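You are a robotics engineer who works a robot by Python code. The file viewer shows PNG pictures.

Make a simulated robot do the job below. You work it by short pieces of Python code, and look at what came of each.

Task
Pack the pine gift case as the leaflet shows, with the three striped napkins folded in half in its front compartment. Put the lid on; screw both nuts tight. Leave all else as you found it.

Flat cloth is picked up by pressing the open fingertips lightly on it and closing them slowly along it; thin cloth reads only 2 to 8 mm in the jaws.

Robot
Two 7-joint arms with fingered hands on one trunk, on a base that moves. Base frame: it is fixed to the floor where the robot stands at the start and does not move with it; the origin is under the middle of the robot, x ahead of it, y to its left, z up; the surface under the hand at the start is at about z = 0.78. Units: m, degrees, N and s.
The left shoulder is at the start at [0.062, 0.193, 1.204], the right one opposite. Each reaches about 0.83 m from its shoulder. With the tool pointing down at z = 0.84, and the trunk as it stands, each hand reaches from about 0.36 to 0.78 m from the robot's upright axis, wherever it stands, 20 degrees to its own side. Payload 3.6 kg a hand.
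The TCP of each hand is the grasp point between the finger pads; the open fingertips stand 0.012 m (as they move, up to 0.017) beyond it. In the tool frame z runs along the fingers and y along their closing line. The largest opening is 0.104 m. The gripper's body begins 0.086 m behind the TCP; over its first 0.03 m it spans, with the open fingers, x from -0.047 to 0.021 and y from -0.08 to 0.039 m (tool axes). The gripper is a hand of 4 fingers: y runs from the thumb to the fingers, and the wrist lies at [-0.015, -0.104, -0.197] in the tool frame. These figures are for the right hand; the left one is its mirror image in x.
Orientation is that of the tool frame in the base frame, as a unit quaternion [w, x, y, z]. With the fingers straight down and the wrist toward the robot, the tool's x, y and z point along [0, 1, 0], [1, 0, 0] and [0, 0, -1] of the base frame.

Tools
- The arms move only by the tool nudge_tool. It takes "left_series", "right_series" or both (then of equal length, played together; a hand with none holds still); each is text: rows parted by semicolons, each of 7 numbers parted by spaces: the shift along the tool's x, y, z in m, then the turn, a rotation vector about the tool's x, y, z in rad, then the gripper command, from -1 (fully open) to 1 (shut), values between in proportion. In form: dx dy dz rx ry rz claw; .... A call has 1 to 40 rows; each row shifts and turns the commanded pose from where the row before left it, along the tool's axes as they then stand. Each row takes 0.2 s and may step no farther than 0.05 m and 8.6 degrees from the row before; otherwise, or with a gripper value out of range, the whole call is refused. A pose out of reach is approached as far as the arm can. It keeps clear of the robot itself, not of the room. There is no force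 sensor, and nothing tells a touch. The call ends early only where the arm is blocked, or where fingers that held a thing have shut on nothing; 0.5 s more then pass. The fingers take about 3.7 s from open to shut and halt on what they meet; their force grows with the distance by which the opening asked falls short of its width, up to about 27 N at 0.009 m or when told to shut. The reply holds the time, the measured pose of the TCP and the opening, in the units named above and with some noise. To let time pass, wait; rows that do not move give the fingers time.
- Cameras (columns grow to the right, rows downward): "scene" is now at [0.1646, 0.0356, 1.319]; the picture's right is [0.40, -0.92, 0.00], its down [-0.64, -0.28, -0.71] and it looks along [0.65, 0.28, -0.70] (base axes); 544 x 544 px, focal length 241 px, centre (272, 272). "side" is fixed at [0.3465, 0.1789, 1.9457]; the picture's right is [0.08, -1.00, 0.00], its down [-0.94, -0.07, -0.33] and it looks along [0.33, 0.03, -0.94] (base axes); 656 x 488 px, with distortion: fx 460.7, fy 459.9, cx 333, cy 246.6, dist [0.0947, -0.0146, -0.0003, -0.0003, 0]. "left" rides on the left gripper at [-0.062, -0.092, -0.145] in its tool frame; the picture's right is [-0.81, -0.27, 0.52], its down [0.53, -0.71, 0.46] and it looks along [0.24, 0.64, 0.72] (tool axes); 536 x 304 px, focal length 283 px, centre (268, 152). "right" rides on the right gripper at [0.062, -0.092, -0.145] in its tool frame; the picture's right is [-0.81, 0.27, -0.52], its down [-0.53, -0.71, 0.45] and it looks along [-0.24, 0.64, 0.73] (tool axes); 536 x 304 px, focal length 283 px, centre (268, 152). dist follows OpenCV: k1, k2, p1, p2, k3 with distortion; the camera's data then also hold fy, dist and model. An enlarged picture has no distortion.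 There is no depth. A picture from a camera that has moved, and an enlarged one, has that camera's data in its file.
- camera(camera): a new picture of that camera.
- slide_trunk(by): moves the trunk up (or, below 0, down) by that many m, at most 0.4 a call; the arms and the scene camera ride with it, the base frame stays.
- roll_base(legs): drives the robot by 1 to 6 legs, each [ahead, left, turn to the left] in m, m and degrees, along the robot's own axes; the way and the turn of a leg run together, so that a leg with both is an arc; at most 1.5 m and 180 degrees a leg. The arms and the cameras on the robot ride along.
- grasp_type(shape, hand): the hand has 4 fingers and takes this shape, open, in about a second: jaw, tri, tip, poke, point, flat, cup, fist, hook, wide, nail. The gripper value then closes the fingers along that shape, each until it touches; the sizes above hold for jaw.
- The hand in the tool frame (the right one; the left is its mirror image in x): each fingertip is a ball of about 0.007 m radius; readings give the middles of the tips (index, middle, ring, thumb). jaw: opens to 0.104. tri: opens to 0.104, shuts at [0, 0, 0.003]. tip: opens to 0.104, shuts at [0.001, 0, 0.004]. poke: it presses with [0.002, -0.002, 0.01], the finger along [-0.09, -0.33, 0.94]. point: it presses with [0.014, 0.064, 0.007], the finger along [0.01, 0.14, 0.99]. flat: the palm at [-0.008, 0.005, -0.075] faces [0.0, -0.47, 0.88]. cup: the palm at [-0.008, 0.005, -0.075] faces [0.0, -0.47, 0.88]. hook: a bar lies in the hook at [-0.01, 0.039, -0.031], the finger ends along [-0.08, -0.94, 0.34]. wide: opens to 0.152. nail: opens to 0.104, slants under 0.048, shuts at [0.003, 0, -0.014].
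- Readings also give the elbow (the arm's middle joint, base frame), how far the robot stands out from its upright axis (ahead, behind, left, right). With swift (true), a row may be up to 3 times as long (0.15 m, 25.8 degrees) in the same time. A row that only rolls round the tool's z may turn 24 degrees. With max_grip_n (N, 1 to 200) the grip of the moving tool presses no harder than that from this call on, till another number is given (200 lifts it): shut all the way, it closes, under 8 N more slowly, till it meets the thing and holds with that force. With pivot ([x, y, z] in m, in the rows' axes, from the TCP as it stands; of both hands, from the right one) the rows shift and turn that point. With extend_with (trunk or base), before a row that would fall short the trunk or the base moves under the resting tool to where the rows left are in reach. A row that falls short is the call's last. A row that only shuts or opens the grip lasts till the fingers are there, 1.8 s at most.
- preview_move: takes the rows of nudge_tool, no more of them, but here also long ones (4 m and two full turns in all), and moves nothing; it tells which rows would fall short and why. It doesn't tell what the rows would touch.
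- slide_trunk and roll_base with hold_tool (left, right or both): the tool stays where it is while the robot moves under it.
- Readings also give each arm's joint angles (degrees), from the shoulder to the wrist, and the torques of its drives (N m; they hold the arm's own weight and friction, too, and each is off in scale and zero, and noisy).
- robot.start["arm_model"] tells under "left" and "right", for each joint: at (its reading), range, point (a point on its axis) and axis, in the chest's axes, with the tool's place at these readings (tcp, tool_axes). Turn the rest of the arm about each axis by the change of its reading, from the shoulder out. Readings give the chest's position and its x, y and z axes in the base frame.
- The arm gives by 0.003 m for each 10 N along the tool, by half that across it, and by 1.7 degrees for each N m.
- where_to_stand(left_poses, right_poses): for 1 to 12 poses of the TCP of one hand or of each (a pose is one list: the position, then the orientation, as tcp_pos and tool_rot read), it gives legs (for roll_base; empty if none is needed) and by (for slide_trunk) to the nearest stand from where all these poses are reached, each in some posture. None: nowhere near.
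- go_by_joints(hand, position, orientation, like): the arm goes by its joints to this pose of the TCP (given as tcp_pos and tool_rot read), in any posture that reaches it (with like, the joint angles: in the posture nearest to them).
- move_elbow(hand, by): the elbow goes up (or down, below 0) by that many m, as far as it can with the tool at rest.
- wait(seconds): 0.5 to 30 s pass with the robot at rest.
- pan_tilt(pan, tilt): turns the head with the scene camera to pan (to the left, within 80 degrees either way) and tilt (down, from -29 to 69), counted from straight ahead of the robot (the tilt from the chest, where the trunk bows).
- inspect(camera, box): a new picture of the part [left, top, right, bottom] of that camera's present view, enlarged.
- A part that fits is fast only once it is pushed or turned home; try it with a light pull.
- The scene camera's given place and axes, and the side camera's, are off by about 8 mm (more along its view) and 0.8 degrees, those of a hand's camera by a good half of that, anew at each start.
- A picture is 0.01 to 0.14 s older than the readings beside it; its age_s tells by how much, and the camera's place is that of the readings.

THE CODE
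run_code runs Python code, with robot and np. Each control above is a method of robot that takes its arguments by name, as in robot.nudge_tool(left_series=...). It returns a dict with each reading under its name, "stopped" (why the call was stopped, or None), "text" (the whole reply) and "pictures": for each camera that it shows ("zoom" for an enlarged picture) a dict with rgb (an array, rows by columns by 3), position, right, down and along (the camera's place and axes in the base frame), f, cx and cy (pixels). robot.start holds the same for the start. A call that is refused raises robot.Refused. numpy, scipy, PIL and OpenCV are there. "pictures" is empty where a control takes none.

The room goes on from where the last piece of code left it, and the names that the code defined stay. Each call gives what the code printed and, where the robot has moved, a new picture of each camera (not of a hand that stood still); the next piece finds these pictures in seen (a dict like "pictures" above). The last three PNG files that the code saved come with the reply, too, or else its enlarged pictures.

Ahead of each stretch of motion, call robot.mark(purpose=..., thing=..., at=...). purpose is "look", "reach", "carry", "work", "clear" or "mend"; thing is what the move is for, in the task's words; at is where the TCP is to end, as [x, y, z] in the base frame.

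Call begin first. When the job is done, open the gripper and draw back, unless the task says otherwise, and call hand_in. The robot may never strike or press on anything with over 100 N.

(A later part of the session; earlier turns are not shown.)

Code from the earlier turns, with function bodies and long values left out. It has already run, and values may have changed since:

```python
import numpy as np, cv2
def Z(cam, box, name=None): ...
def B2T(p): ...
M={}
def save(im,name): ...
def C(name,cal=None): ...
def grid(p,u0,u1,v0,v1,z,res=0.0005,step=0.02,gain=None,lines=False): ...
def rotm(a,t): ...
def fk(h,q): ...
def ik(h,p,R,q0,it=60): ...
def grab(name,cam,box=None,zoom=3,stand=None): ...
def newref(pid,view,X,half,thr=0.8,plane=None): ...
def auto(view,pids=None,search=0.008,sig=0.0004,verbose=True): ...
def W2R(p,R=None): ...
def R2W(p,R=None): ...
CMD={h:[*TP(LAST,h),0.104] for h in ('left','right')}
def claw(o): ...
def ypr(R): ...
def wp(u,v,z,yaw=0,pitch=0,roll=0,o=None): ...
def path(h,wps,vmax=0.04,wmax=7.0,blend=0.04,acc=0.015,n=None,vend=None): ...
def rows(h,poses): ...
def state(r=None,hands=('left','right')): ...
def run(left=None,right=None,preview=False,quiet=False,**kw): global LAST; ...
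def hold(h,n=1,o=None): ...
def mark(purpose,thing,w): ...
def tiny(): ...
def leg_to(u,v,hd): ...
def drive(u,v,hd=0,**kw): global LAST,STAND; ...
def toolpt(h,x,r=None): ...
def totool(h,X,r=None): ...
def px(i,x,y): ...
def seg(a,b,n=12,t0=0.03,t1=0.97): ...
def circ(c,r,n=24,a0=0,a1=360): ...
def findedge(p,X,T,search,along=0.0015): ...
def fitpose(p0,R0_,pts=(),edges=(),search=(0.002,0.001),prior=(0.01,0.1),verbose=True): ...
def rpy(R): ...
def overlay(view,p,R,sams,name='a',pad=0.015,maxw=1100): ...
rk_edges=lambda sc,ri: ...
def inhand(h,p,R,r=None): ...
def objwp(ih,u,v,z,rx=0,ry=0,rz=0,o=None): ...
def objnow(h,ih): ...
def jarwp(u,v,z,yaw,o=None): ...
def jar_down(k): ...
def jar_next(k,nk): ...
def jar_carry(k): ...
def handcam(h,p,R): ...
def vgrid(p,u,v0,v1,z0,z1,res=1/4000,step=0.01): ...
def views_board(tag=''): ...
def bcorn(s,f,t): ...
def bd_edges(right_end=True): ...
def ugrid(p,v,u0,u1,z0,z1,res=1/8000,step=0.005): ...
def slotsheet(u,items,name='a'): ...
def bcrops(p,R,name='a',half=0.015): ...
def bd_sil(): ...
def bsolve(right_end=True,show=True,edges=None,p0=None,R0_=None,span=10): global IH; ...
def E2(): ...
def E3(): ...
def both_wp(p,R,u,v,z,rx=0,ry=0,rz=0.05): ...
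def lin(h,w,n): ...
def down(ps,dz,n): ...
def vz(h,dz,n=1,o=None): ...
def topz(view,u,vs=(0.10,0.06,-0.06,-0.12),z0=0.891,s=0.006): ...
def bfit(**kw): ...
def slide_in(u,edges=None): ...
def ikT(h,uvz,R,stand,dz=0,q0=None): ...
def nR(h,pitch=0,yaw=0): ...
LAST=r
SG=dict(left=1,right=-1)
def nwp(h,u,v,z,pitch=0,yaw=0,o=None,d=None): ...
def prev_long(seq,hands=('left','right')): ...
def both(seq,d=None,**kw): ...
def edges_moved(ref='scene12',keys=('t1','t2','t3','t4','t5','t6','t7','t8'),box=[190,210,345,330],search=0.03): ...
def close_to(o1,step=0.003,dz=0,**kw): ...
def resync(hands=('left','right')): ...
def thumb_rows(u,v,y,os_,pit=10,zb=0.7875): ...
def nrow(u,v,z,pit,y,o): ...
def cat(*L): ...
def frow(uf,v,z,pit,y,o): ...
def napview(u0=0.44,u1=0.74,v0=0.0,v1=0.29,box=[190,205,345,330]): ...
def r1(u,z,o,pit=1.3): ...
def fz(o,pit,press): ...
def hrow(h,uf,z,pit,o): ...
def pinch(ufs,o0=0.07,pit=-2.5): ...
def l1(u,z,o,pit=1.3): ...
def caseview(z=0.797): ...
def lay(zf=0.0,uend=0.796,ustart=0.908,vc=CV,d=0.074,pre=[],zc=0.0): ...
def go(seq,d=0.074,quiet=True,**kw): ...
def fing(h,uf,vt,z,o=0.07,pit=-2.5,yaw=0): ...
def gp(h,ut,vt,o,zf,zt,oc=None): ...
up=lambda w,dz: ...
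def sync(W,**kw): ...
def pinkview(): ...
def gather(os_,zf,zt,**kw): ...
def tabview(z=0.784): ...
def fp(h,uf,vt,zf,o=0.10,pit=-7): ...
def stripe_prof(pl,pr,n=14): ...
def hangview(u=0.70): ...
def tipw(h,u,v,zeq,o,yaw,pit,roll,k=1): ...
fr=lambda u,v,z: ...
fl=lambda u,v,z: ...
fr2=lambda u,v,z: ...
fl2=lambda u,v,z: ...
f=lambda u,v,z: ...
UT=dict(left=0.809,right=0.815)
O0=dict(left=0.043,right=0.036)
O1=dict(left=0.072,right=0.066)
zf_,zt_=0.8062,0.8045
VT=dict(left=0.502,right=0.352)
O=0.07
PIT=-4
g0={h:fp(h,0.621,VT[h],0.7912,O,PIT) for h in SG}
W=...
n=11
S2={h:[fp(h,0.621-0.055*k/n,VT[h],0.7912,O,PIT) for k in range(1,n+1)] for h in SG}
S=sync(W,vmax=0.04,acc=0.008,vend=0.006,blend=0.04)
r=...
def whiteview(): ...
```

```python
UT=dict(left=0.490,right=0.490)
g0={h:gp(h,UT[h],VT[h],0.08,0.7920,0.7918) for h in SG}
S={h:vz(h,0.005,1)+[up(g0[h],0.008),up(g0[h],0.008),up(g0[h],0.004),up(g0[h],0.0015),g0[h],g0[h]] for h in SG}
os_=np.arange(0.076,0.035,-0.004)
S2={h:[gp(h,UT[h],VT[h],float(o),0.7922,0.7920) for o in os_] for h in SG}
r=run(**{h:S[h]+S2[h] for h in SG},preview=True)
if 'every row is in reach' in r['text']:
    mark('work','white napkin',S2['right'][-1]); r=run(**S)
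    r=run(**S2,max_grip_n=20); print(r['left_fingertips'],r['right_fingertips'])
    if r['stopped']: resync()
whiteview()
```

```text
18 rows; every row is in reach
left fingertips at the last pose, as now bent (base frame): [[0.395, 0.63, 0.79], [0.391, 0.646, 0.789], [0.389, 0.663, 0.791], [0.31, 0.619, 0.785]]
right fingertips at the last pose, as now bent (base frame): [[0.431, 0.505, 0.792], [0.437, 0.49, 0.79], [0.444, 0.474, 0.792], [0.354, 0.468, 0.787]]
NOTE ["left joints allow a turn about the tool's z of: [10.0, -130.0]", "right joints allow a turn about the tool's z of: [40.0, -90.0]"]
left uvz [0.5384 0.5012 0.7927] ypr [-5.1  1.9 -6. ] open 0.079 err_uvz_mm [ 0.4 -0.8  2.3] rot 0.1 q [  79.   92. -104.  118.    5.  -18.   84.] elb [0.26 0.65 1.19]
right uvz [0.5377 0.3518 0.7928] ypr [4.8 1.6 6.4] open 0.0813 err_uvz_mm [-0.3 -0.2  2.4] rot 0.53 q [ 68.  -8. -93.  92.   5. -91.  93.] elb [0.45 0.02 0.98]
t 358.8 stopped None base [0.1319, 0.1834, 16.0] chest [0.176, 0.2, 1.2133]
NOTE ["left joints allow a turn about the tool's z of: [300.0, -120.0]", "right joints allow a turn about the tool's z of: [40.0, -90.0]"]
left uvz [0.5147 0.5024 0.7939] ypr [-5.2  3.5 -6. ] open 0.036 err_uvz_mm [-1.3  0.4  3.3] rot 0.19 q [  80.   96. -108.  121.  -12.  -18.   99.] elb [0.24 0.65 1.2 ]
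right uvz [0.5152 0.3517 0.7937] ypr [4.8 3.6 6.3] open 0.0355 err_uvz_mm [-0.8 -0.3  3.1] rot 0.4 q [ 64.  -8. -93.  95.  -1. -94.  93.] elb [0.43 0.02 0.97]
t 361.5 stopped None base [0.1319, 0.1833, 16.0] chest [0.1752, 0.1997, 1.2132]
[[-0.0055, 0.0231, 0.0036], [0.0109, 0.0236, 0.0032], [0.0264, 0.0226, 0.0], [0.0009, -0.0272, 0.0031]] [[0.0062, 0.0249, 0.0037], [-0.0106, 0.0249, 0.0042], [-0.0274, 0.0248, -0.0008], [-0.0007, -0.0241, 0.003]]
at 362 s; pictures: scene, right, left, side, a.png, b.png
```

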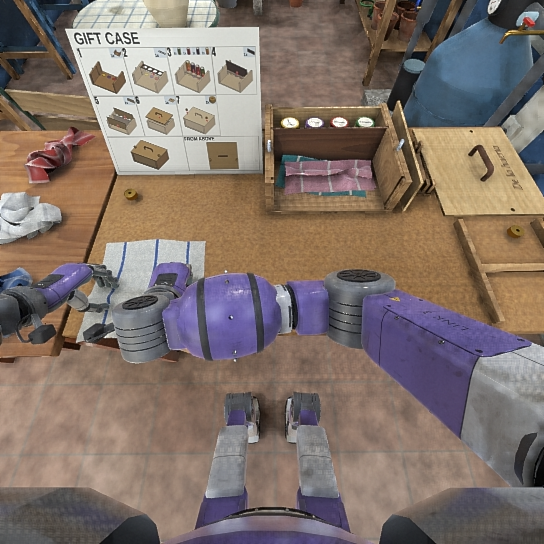

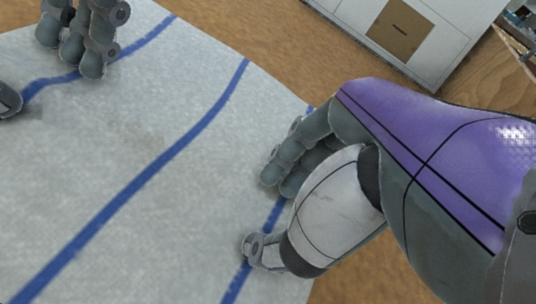

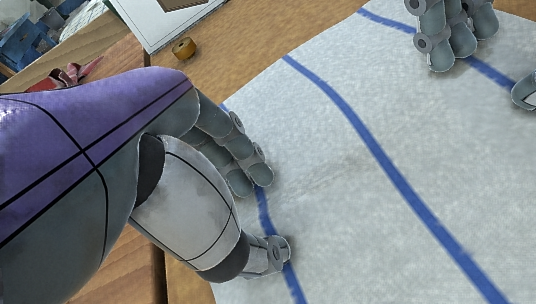

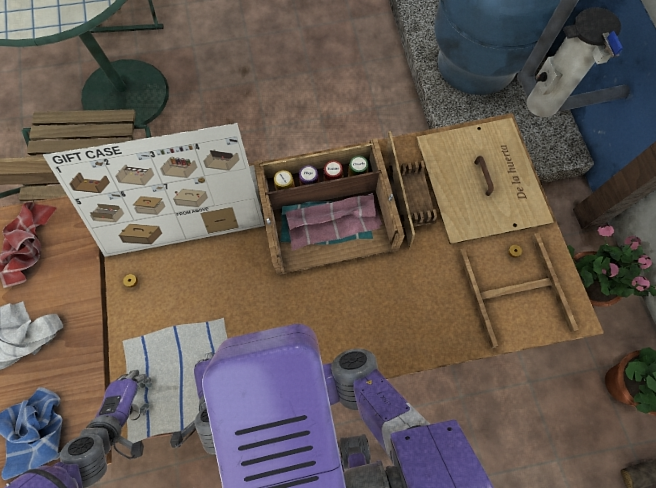

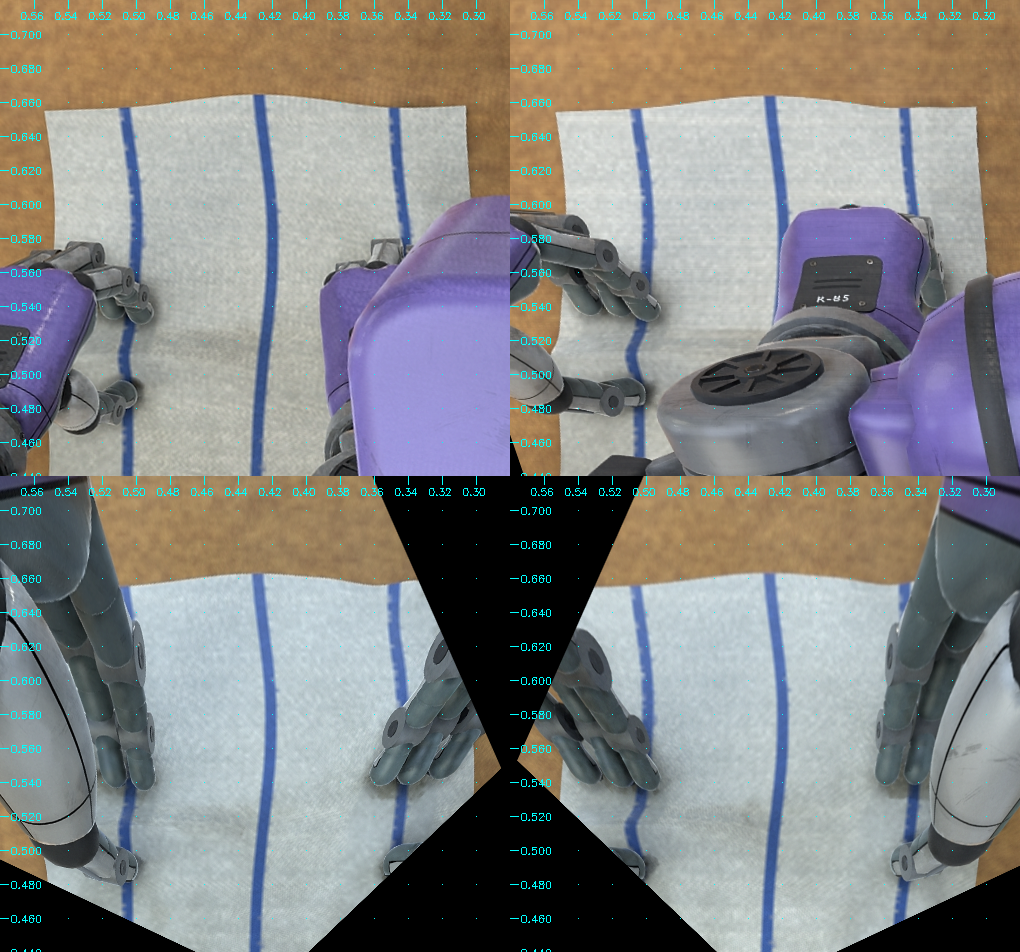

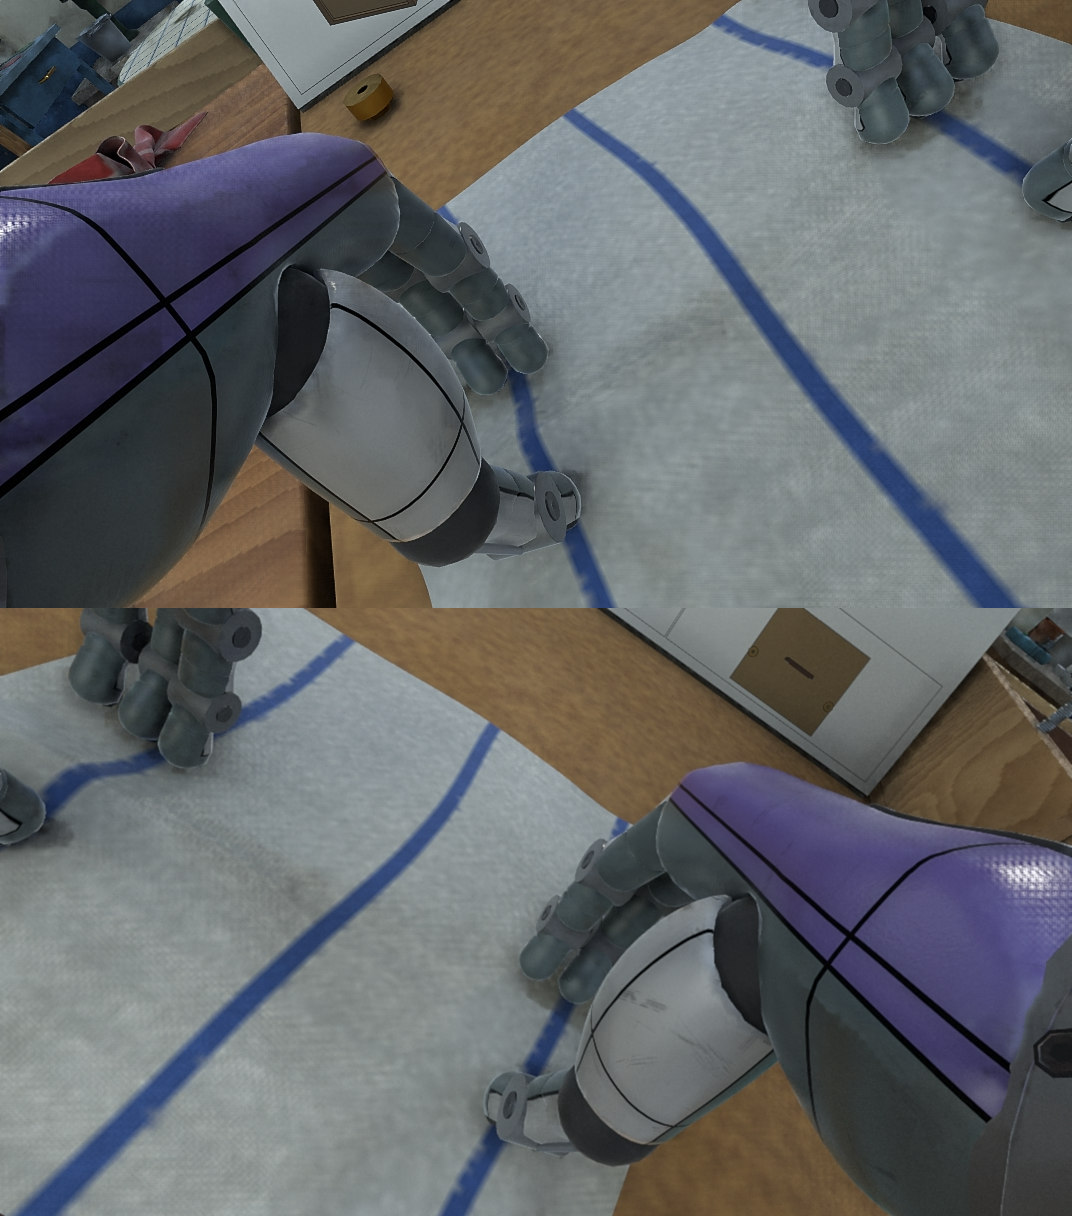

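```python
mark('mend','white napkin',gp('right',0.49,VT['right'],0.036,0.7914,0.7928))
S={h:[gp(h,UT[h],VT[h],float(o),0.7965,0.7945) for o in (0.042,0.048,0.054,0.06,0.066,0.072,0.078,0.083)]+[gp(h,UT[h],VT[h],0.083,z,0.793) for z in (0.7935,0.7913,0.7910)] for h in SG}
r=run(**S)
if r['stopped']: resync()
else:
    os_=np.arange(0.079,0.038,-0.004)
    S2={h:[gp(h,UT[h],VT[h],float(o),0.7910,0.7930) for o in os_] for h in SG}
    r=run(**S2); print(r['left_fingertips'],r['right_fingertips'])
    if r['stopped']: resync()
whiteview()
```

```text
NOTE ["left joints allow a turn about the tool's z of: [0.0, -130.0]", "right joints allow a turn about the tool's z of: [40.0, -80.0]"]
left uvz [0.5395 0.5017 0.7927] ypr [-5.2  0.9 -6. ] open 0.0843 err_uvz_mm [ 0.  -0.3  2.2] rot 0.33 q [  78.   92. -102.  118.   11.  -19.   79.] elb [0.26 0.65 1.19]
right uvz [0.5391 0.3521 0.7933] ypr [4.9 0.5 5.9] open 0.0833 err_uvz_mm [-0.4  0.1  2.8] rot 0.17 q [ 65.  -8. -89.  91.   3. -91.  89.] elb [0.44 0.02 0.97]
t 364.3 stopped None base [0.1319, 0.1834, 16.0] chest [0.1759, 0.2002, 1.2131]
NOTE ["left joints allow a turn about the tool's z of: [10.0, -130.0]", "right joints allow a turn about the tool's z of: [30.0, -90.0]", 'stopped in row 11 (right hand): the held thing left the tool; the commanded pose is now the measured one']
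left uvz [0.5179 0.5012 0.7918] ypr [-5.2  1.1 -5.8] open 0.0248 err_uvz_mm [ 0.4 -0.8  1.3] rot 0.3 q [  77.   95. -104.  121.    1.  -19.   88.] elb [0.25 0.65 1.2 ]
right uvz [0.517  0.3523 0.7927] ypr [4.9 0.8 6. ] open 0.038 err_uvz_mm [-0.5  0.3  2.2] rot 0.27 q [ 64.  -8. -92.  94.   2. -94.  91.] elb [0.44 0.02 0.97]
t 366.9 stopped stopped in row 11 (right hand): the held thing left the tool; the commanded pose is now the measured one base [0.1319, 0.1833, 16.0] chest [0.1761, 0.2002, 1.2133]
[[-0.0065, 0.0161, 0.0016], [0.0108, 0.0199, 0.002], [0.0283, 0.0193, 0.0011], [-0.001, -0.0069, -0.0002]] [[0.0063, 0.0269, 0.0033], [-0.0106, 0.0264, 0.0026], [-0.0272, 0.026, 0.0003], [0.0002, -0.0261, 0.0018]]
at 367 s; pictures: scene, right, left, side, a.png, b.png
```

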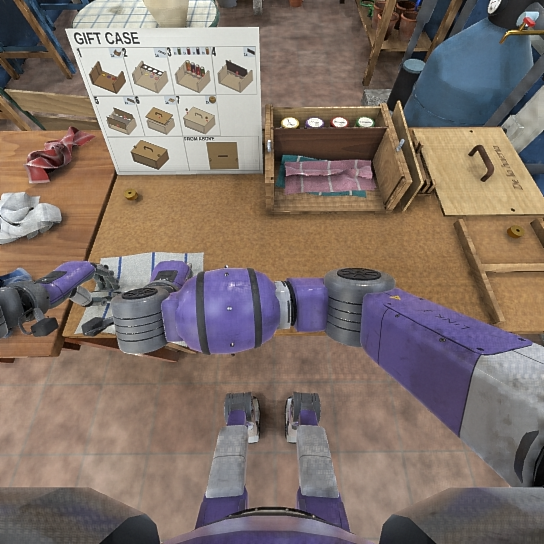

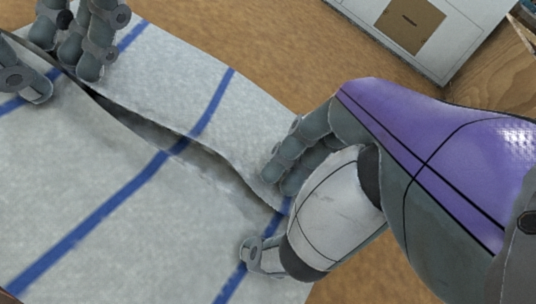

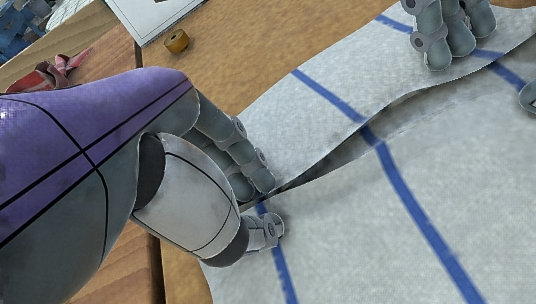

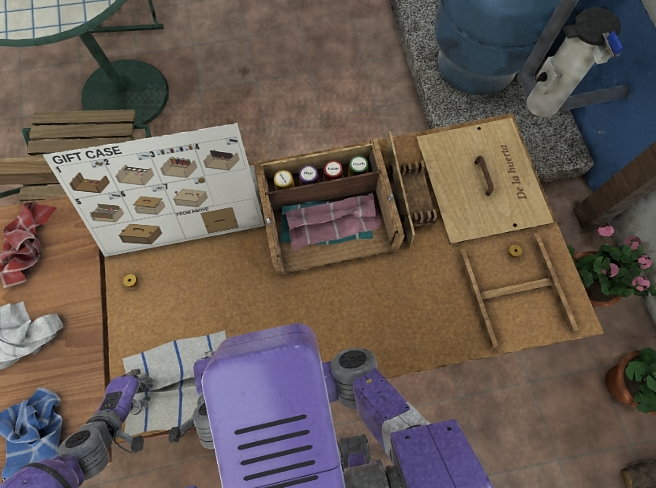

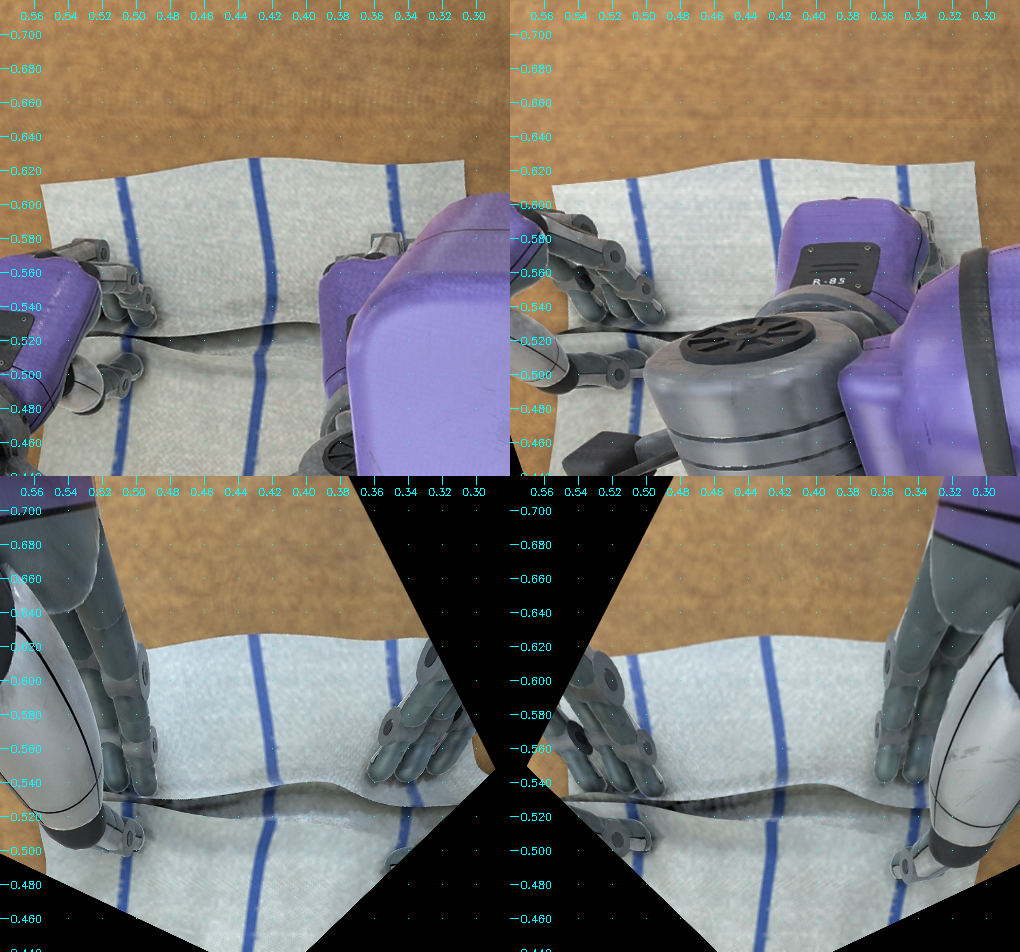

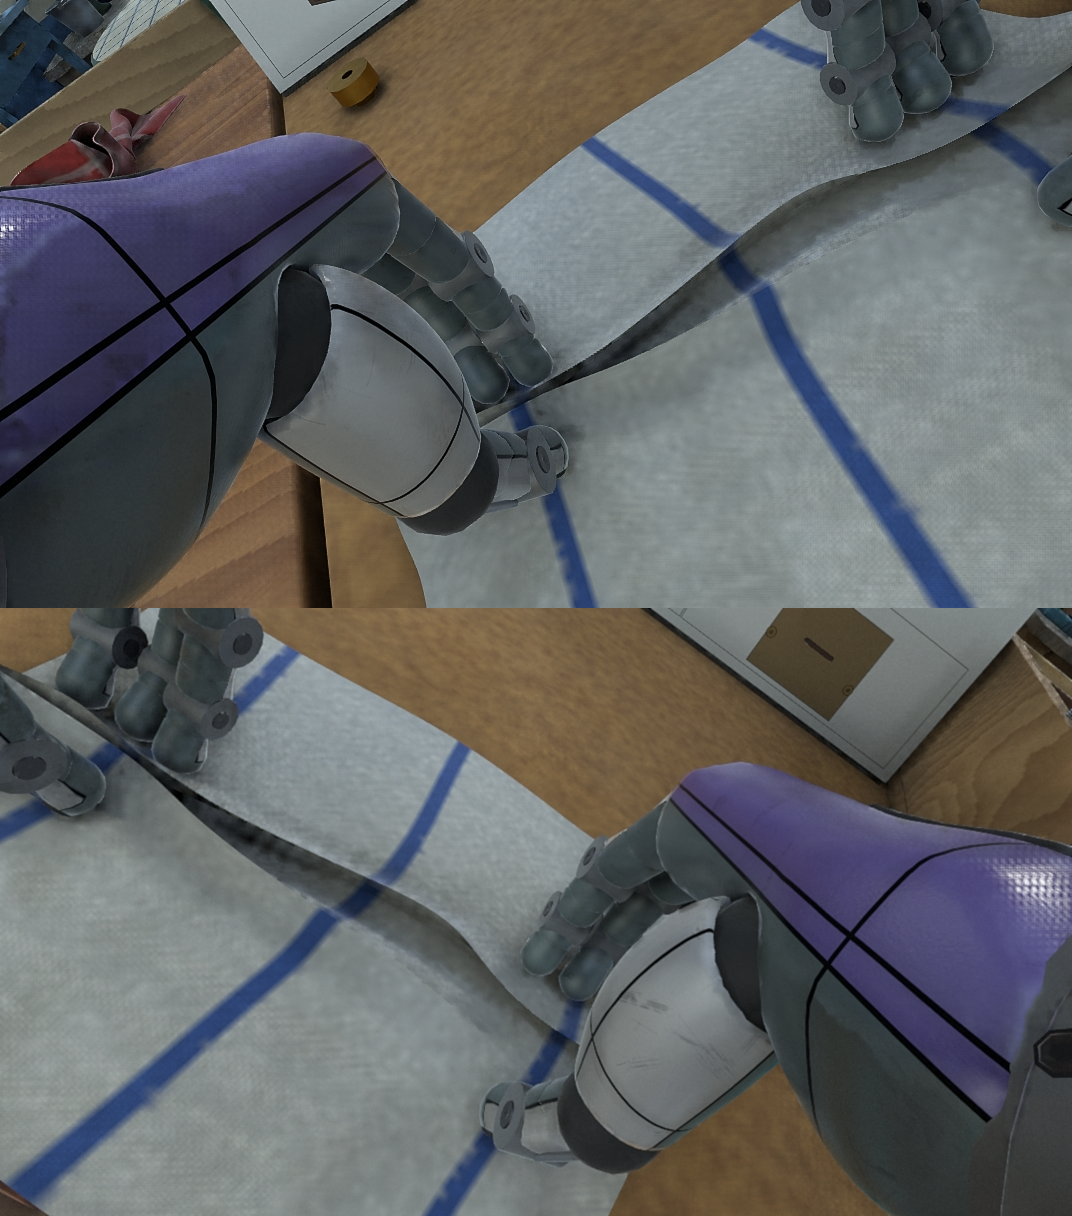

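```python
L_,R_=C('ln'),C('rn'); o=608
stripe_prof([(588,142),(660,192),(715,238),(728,247),(735,265),(762,288),(785,335),(830,410),(900,510),(950,600)],[(462,745-o),(430,815-o),(405,860-o),(380,882-o),(362,897-o),(335,915-o),(300,955-o),(230,1010-o),(140,1090-o),(15,1195-o)],n=24)
grab('dw','side',[110,320,230,460],5); grab('sw','scene',[60,240,160,350],5)
save(np.hstack([grid(C(vw),0.38,0.64,0.36,0.58,0.781,1/2400,step=0.02) for vw in ('dw','sw')]),'a')
a=Z('scene',[70,265,130,325],'b')
```

```text
[0.6252 0.4312 0.782 ] 0.0
[0.6103 0.4284 0.7814] 0.015
[0.5963 0.4257 0.7802] 0.03
[0.5834 0.4232 0.7796] 0.043
[0.571  0.4214 0.7785] 0.055
[0.56   0.42   0.7776] 0.066
[0.5458 0.4199 0.781 ] 0.081
[0.5332 0.4204 0.785 ] 0.094
[0.5228 0.4219 0.7863] 0.105
[0.5109 0.4229 0.7917] 0.118
[0.5051 0.4238 0.7872] 0.125
[0.4992 0.4248 0.783 ] 0.133
[0.4917 0.4262 0.7831] 0.14
[0.4846 0.4274 0.7832] 0.147
[0.478  0.4287 0.7832] 0.154
[0.4716 0.4295 0.7835] 0.161
[0.4656 0.4302 0.7836] 0.167
[0.46   0.4309 0.7838] 0.172
[0.4546 0.4315 0.7839] 0.178
[0.4495 0.4321 0.7841] 0.183
[0.4449 0.433  0.7833] 0.188
[0.4404 0.4339 0.7825] 0.192
[0.4358 0.4348 0.782 ] 0.197
[0.4317 0.4356 0.7812] 0.201
at 367 s; pictures: a.png, b.png
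```

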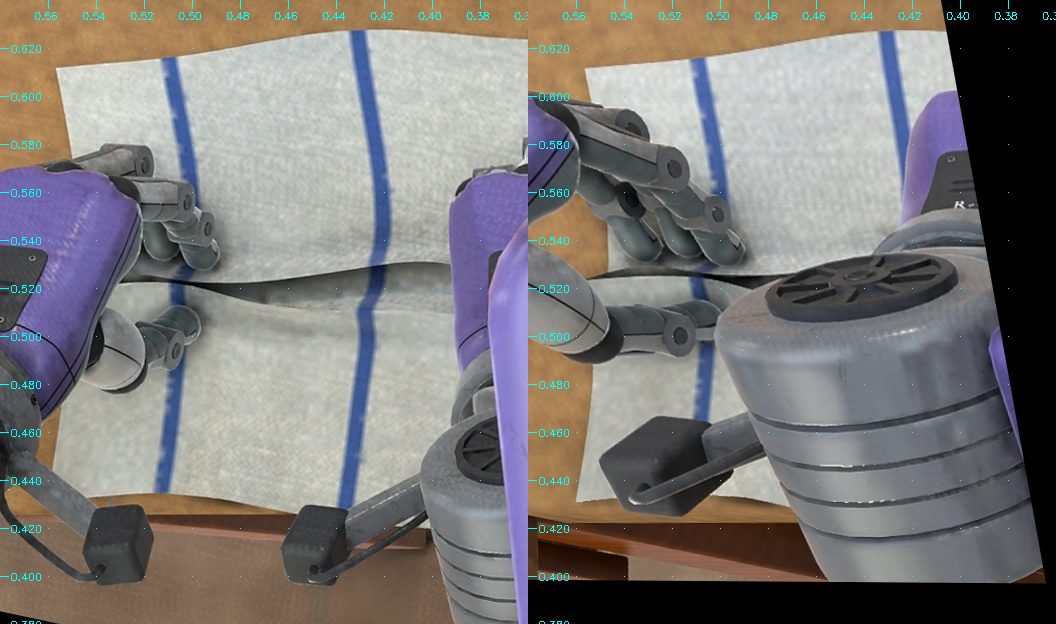

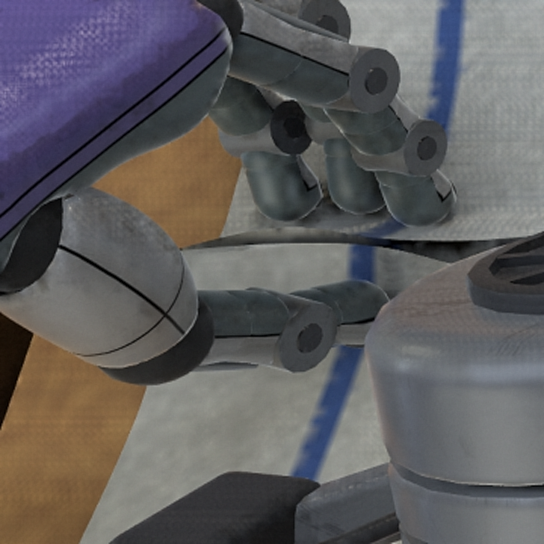

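```python
for h in SG: CMD[h][2]=LAST[h+'_opening']
UT=dict(left=0.493,right=0.492); ZT=dict(left=0.7926,right=0.7965)
S={h:[gp(h,UT[h],VT[h],0.046,a,b) for a,b in ((0.798,0.798),(0.801,0.801),(0.801,0.801),(0.797,0.798),(0.793,ZT[h]+0.002),(0.7910,ZT[h]))] for h in SG}
for h in SG: S[h]+=[gp(h,UT[h],VT[h],float(o),0.7910,ZT[h]) for o in np.linspace(0.046,0.104,14)[1:]]
r=run(**S,preview=True)
if 'every row is in reach' in r['text']:
    mark('mend','white napkin',S['right'][-1]); r=run(**S,max_grip_n=10); print(r['left_fingertips'],r['right_fingertips'])
    if r['stopped']: resync()
def whiteview():
    grab('ln','left',None,2); grab('rn','right',None,2); grab('dw','side',[110,285,250,450],4); grab('sw','scene',[60,210,225,350],4)
    save(np.vstack([np.hstack([grid(C(vw),0.40,0.71,0.28,0.58,0.781,1/1700,step=0.02) for vw in vs]) for vs in (('dw','sw'),('ln','rn'))]),'a')
    save(np.vstack([M['ln']['rgb'],M['rn']['rgb']]),'b')
whiteview()
```

```text
19 rows; every row is in reach
left fingertips at the last pose, as now bent (base frame): [[0.405, 0.635, 0.787], [0.404, 0.653, 0.786], [0.396, 0.669, 0.787], [0.374, 0.635, 0.788]]
right fingertips at the last pose, as now bent (base frame): [[0.451, 0.509, 0.789], [0.457, 0.493, 0.787], [0.464, 0.479, 0.789], [0.402, 0.484, 0.79]]
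NOTE ["left joints allow a turn about the tool's z of: [0.0, -140.0]", "right joints allow a turn about the tool's z of: [40.0, -80.0]"]
left uvz [0.5523 0.5025 0.7914] ypr [-5.2  0.9 -6.1] open 0.102 err_uvz_mm [-0.7  0.5  1.1] rot 0.27 q [ 77.  90. -99. 116.  16. -18.  76.] elb [0.26 0.65 1.18]
right uvz [0.5513 0.3522 0.7939] ypr [ 4.9 -1.   6.1] open 0.0978 err_uvz_mm [-0.7  0.2  1.7] rot 0.26 q [ 66.  -8. -87.  89.   5. -89.  87.] elb [0.44 0.02 0.98]
t 371.5 stopped None base [0.132, 0.1834, 16.0] chest [0.1757, 0.2001, 1.2133]
[[-0.0056, 0.0591, 0.0028], [0.0116, 0.0631, 0.0042], [0.0278, 0.0601, 0.0006], [-0.0002, -0.0602, 0.0023]] [[0.0063, 0.0568, 0.0029], [-0.0109, 0.0631, 0.004], [-0.0285, 0.0596, 0.0002], [0.0, -0.0588, 0.0023]]
at 384 s; pictures: scene, right, left, side, a.png, b.png
```

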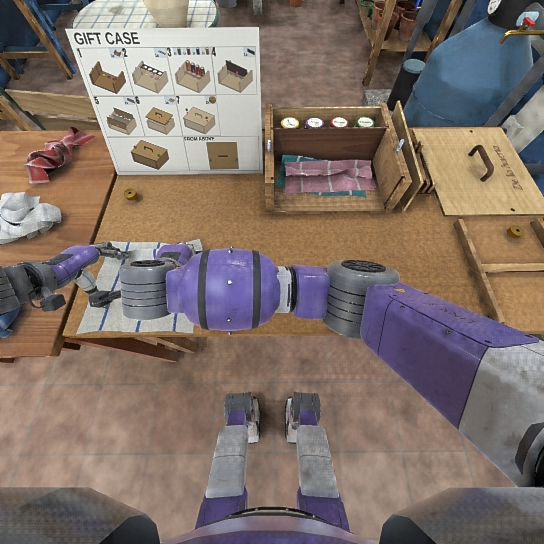

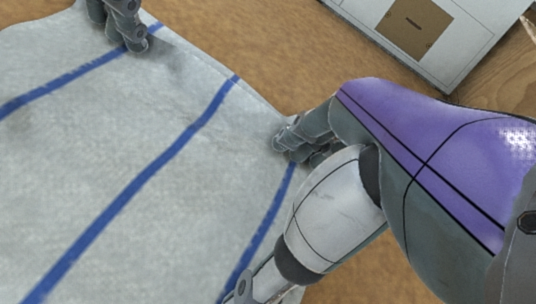

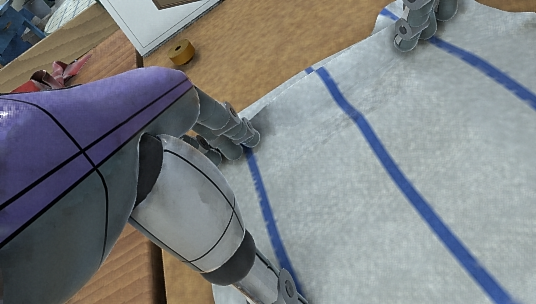

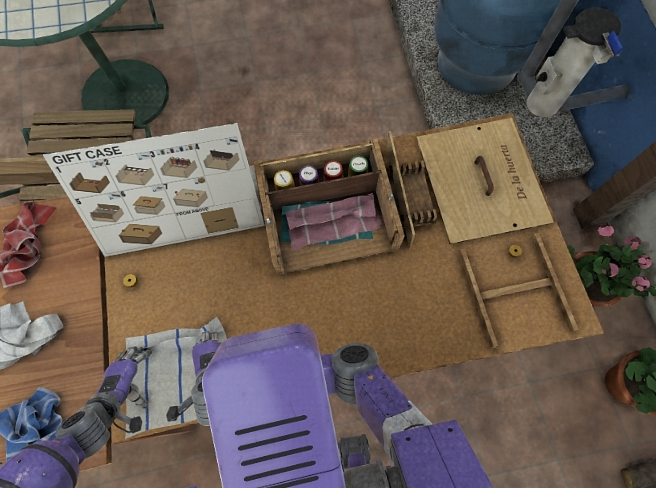

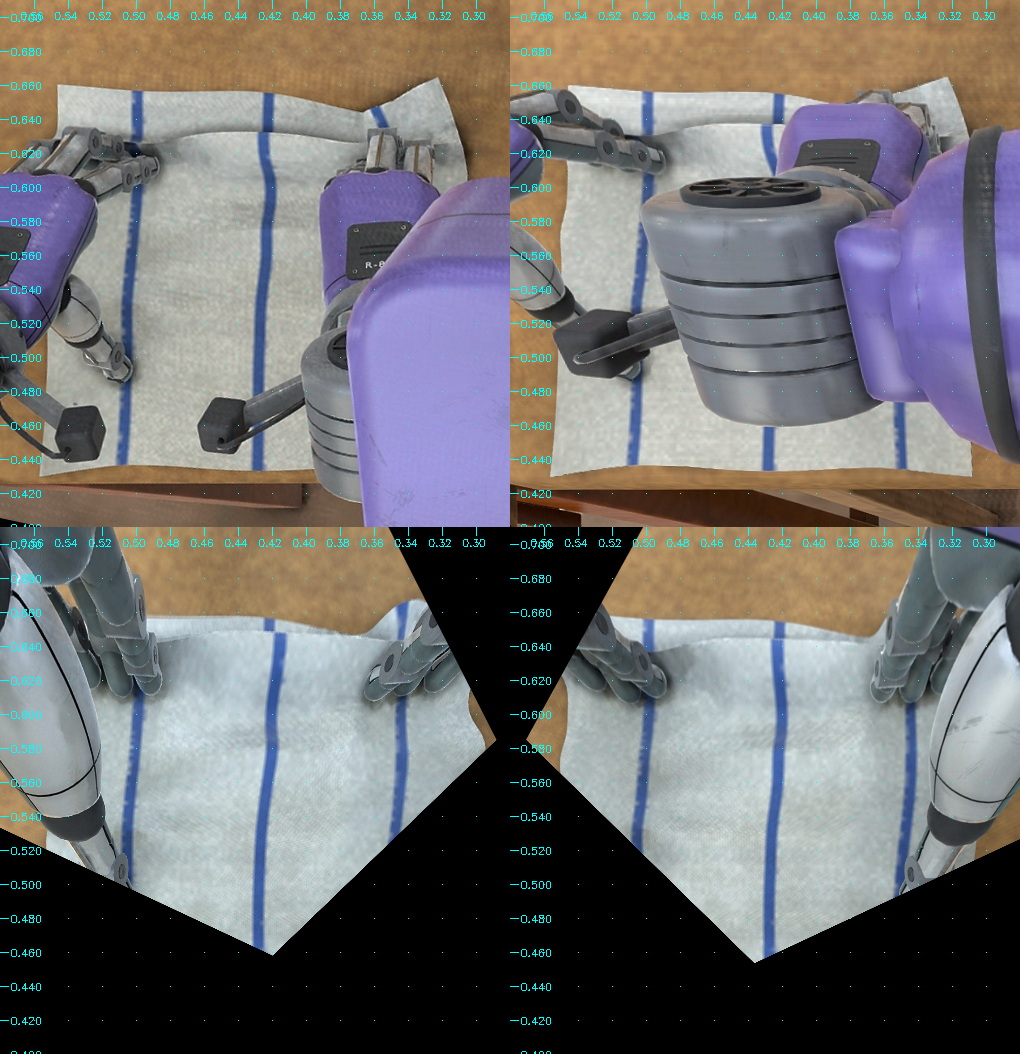

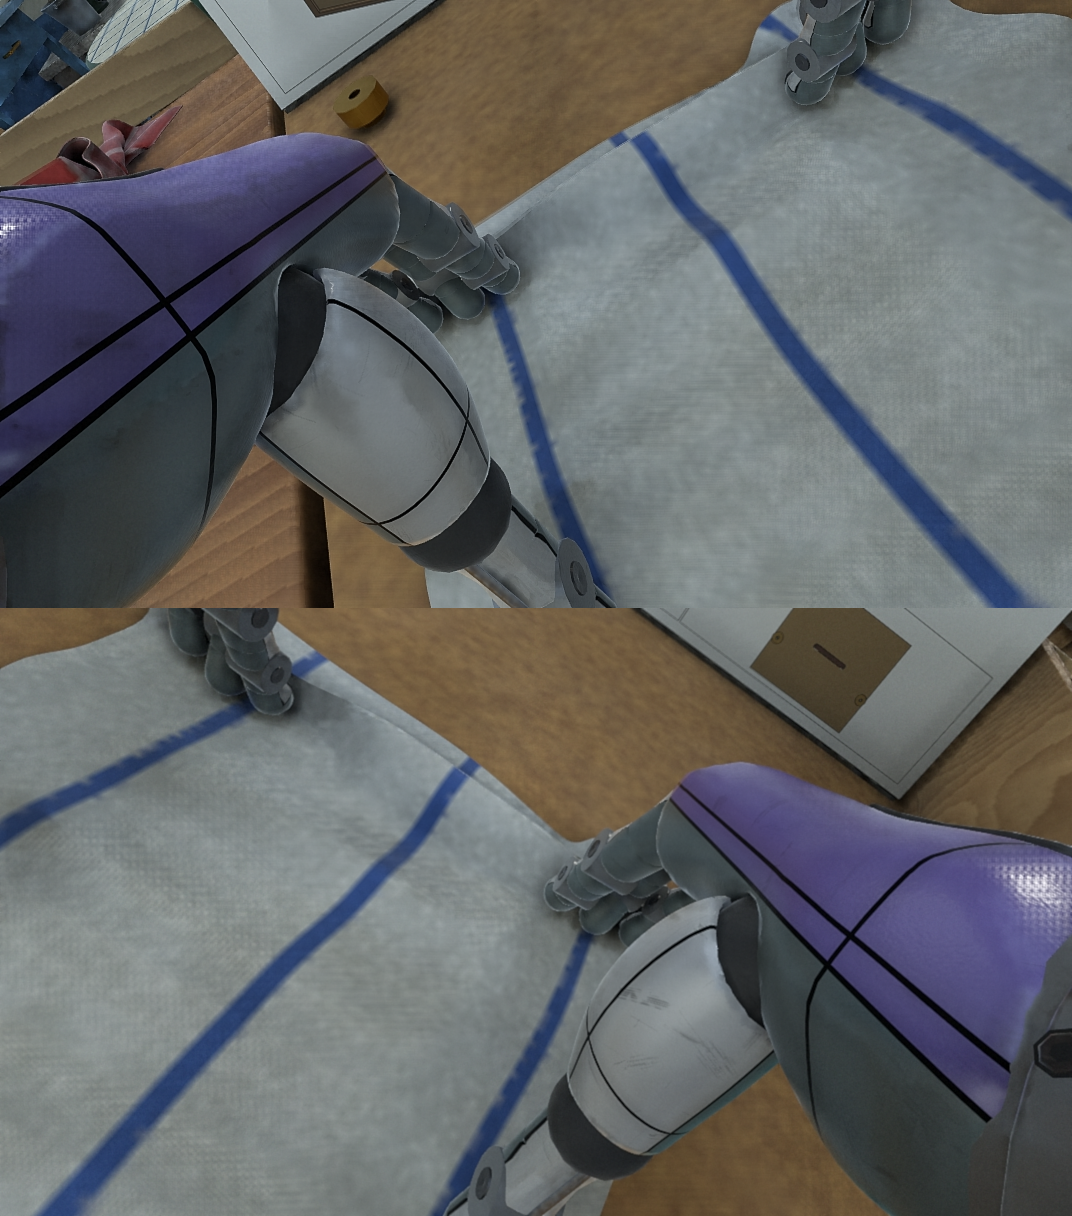

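```python
O=0.066; PIT=-4; UF=0.585
S={h:vz(h,0.007,1,o=O)+[fp(h,u_,VT[h],z,O,PIT) for u_,z in ((0.606,0.802),(0.60,0.803),(0.593,0.803),(0.587,0.802),(UF,0.799),(UF,0.795),(UF,0.792),(UF,0.7910))] for h in SG}
for h in SG: S[h]+=[fp(h,UF-0.005*k,VT[h],0.7910,O,PIT) for k in range(1,5)]
r=run(**S,preview=True)
if 'every row is in reach' in r['text']:
    mark('work','white napkin',S['right'][-1]); r=run(**S); print(r['left_fingertips'],r['right_fingertips'])
    if r['stopped']: resync()
whiteview()
```

```text
13 rows; every row is in reach
left fingertips at the last pose, as now bent (base frame): [[0.418, 0.636, 0.787], [0.415, 0.652, 0.785], [0.412, 0.669, 0.787], [0.301, 0.618, 0.796]]
right fingertips at the last pose, as now bent (base frame): [[0.453, 0.512, 0.788], [0.46, 0.497, 0.785], [0.467, 0.481, 0.787], [0.347, 0.465, 0.796]]
NOTE ["left joints allow a turn about the tool's z of: [0.0, -140.0]", "right joints allow a turn about the tool's z of: [40.0, -80.0]"]
left uvz [0.5263 0.5019 0.7958] ypr [-5.2 -3.6 -6.1] open 0.066 err_uvz_mm [ 1.9 -0.1  1.9] rot 0.45 q [ 76.  93. -98. 119.  28. -21.  64.] elb [0.25 0.65 1.2 ]
right uvz [0.5262 0.3518 0.7961] ypr [ 4.7 -3.4  6.2] open 0.0665 err_uvz_mm [ 1.8 -0.2  2.2] rot 0.69 q [ 67.  -8. -89.  92.   8. -92.  90.] elb [0.45 0.02 0.98]
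t 389.4 stopped None base [0.1319, 0.1834, 16.0] chest [0.1762, 0.2001, 1.2133]
[[-0.0056, 0.0407, 0.004], [0.0119, 0.0412, 0.0038], [0.0278, 0.0405, 0.0003], [0.0, -0.0407, 0.0029]] [[0.0059, 0.0398, 0.0042], [-0.0109, 0.0414, 0.0037], [-0.0269, 0.0412, 0.0], [0.0, -0.0403, 0.0025]]
at 390 s; pictures: scene, right, left, side, a.png, b.png
```

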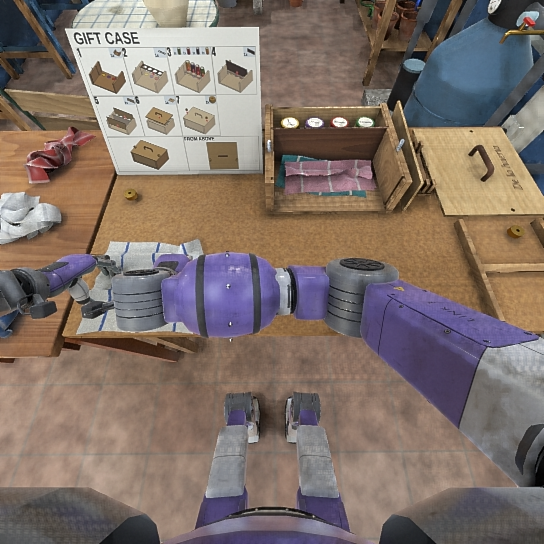

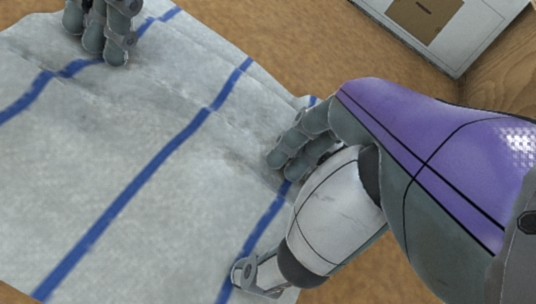

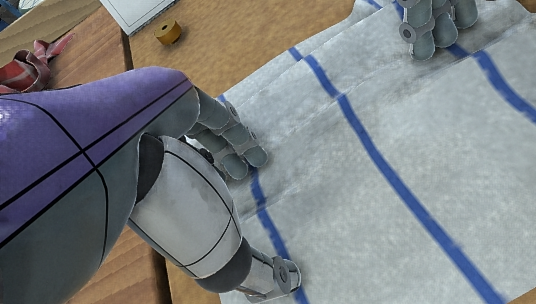

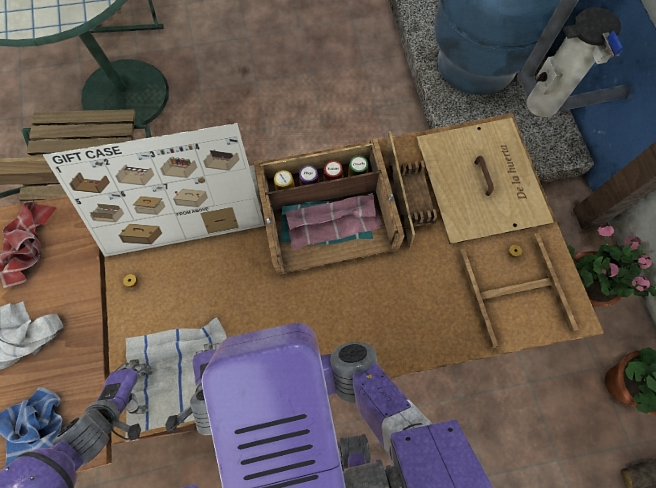

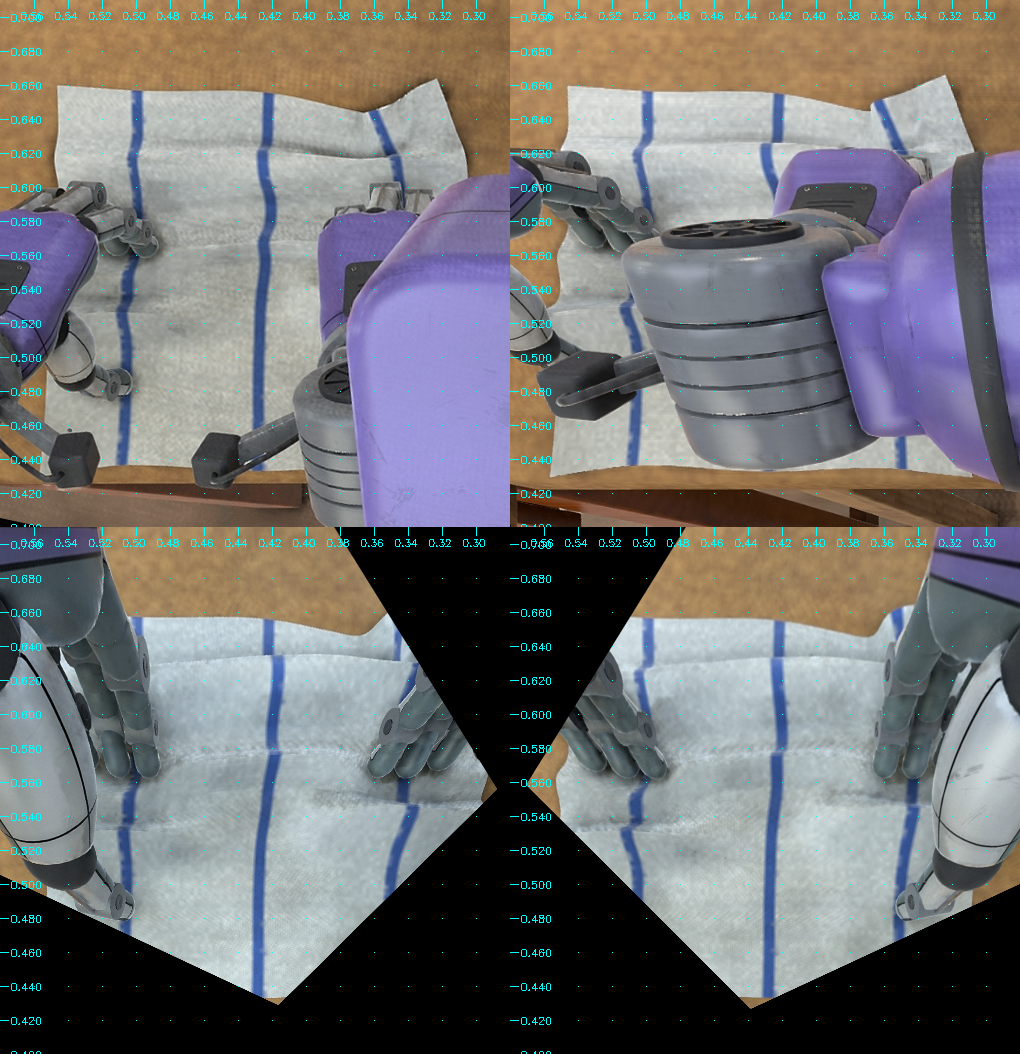

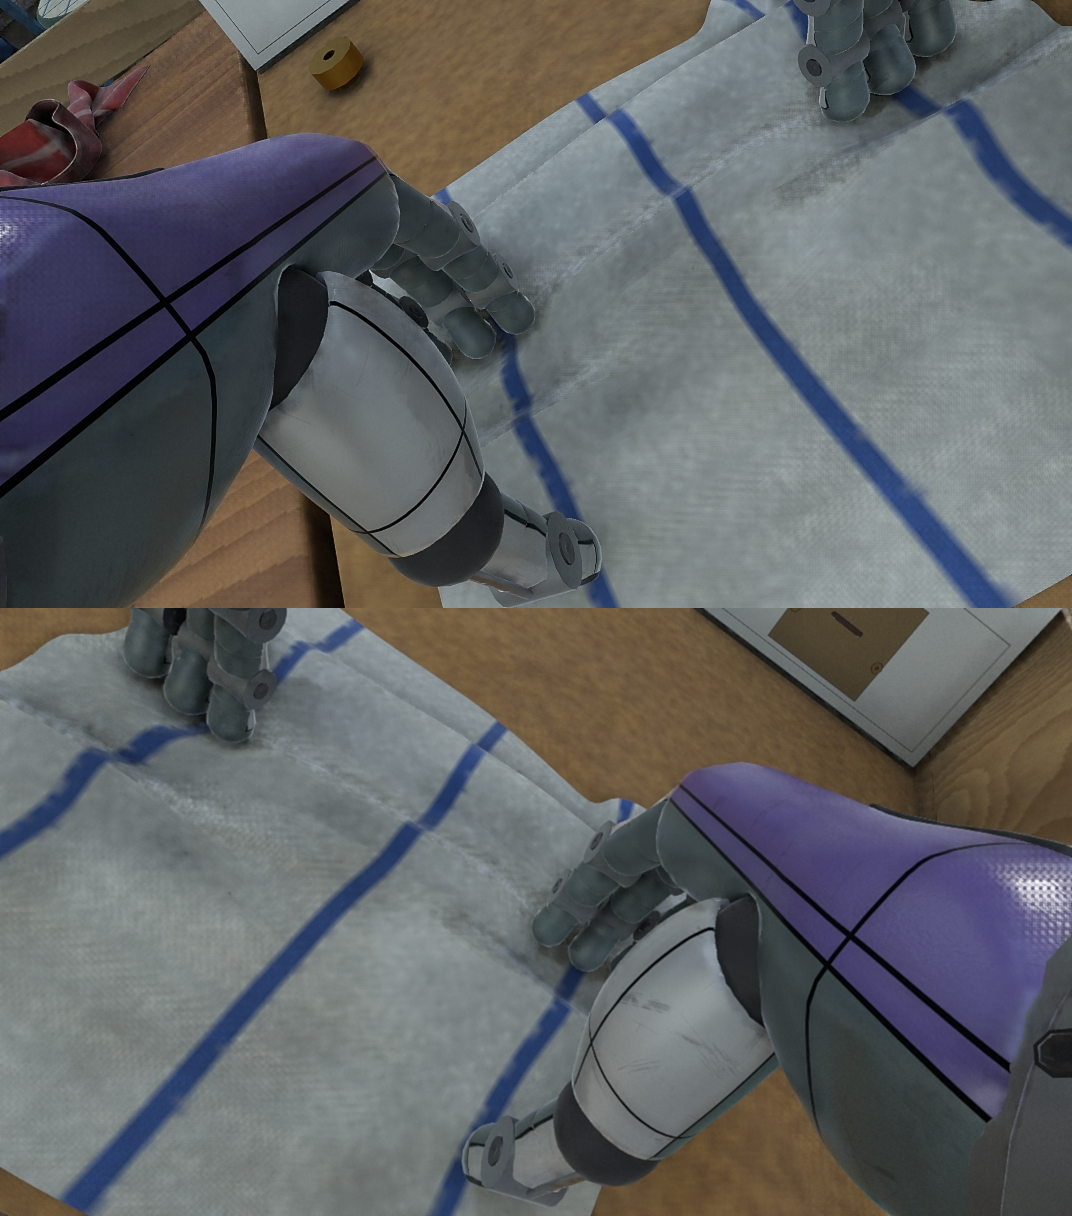

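```python
S={h:[fp(h,0.565-0.005*k,VT[h],0.7910,O,PIT) for k in range(1,6)] for h in SG}
r=run(**S); print(r['left_fingertips'],r['right_fingertips'])
if r['stopped']: resync()
whiteview()
```

```text
NOTE ["left joints allow a turn about the tool's z of: [0.0, -130.0]", "right joints allow a turn about the tool's z of: [30.0, -90.0]"]
left uvz [0.5004 0.5017 0.7956] ypr [-5.2 -3.6 -6.1] open 0.065 err_uvz_mm [ 1.  -0.3  1.7] rot 0.45 q [  76.   96. -101.  122.   19.  -20.   71.] elb [0.24 0.65 1.2 ]
right uvz [0.5004 0.3521 0.796 ] ypr [ 4.7 -3.5  6.1] open 0.066 err_uvz_mm [1.  0.1 2.1] rot 0.59 q [ 64.  -8. -91.  95.   6. -95.  92.] elb [0.44 0.02 0.97]
t 391.0 stopped None base [0.1319, 0.1834, 16.0] chest [0.1762, 0.2002, 1.2133]
[[-0.0056, 0.0407, 0.004], [0.0113, 0.0404, 0.0038], [0.0278, 0.0405, 0.0003], [0.0, -0.0407, 0.0029]] [[0.0059, 0.0398, 0.0042], [-0.01, 0.0405, 0.0039], [-0.0269, 0.0412, 0.0], [0.0, -0.0403, 0.0025]]
at 391 s; pictures: scene, right, left, side, a.png, b.png
```

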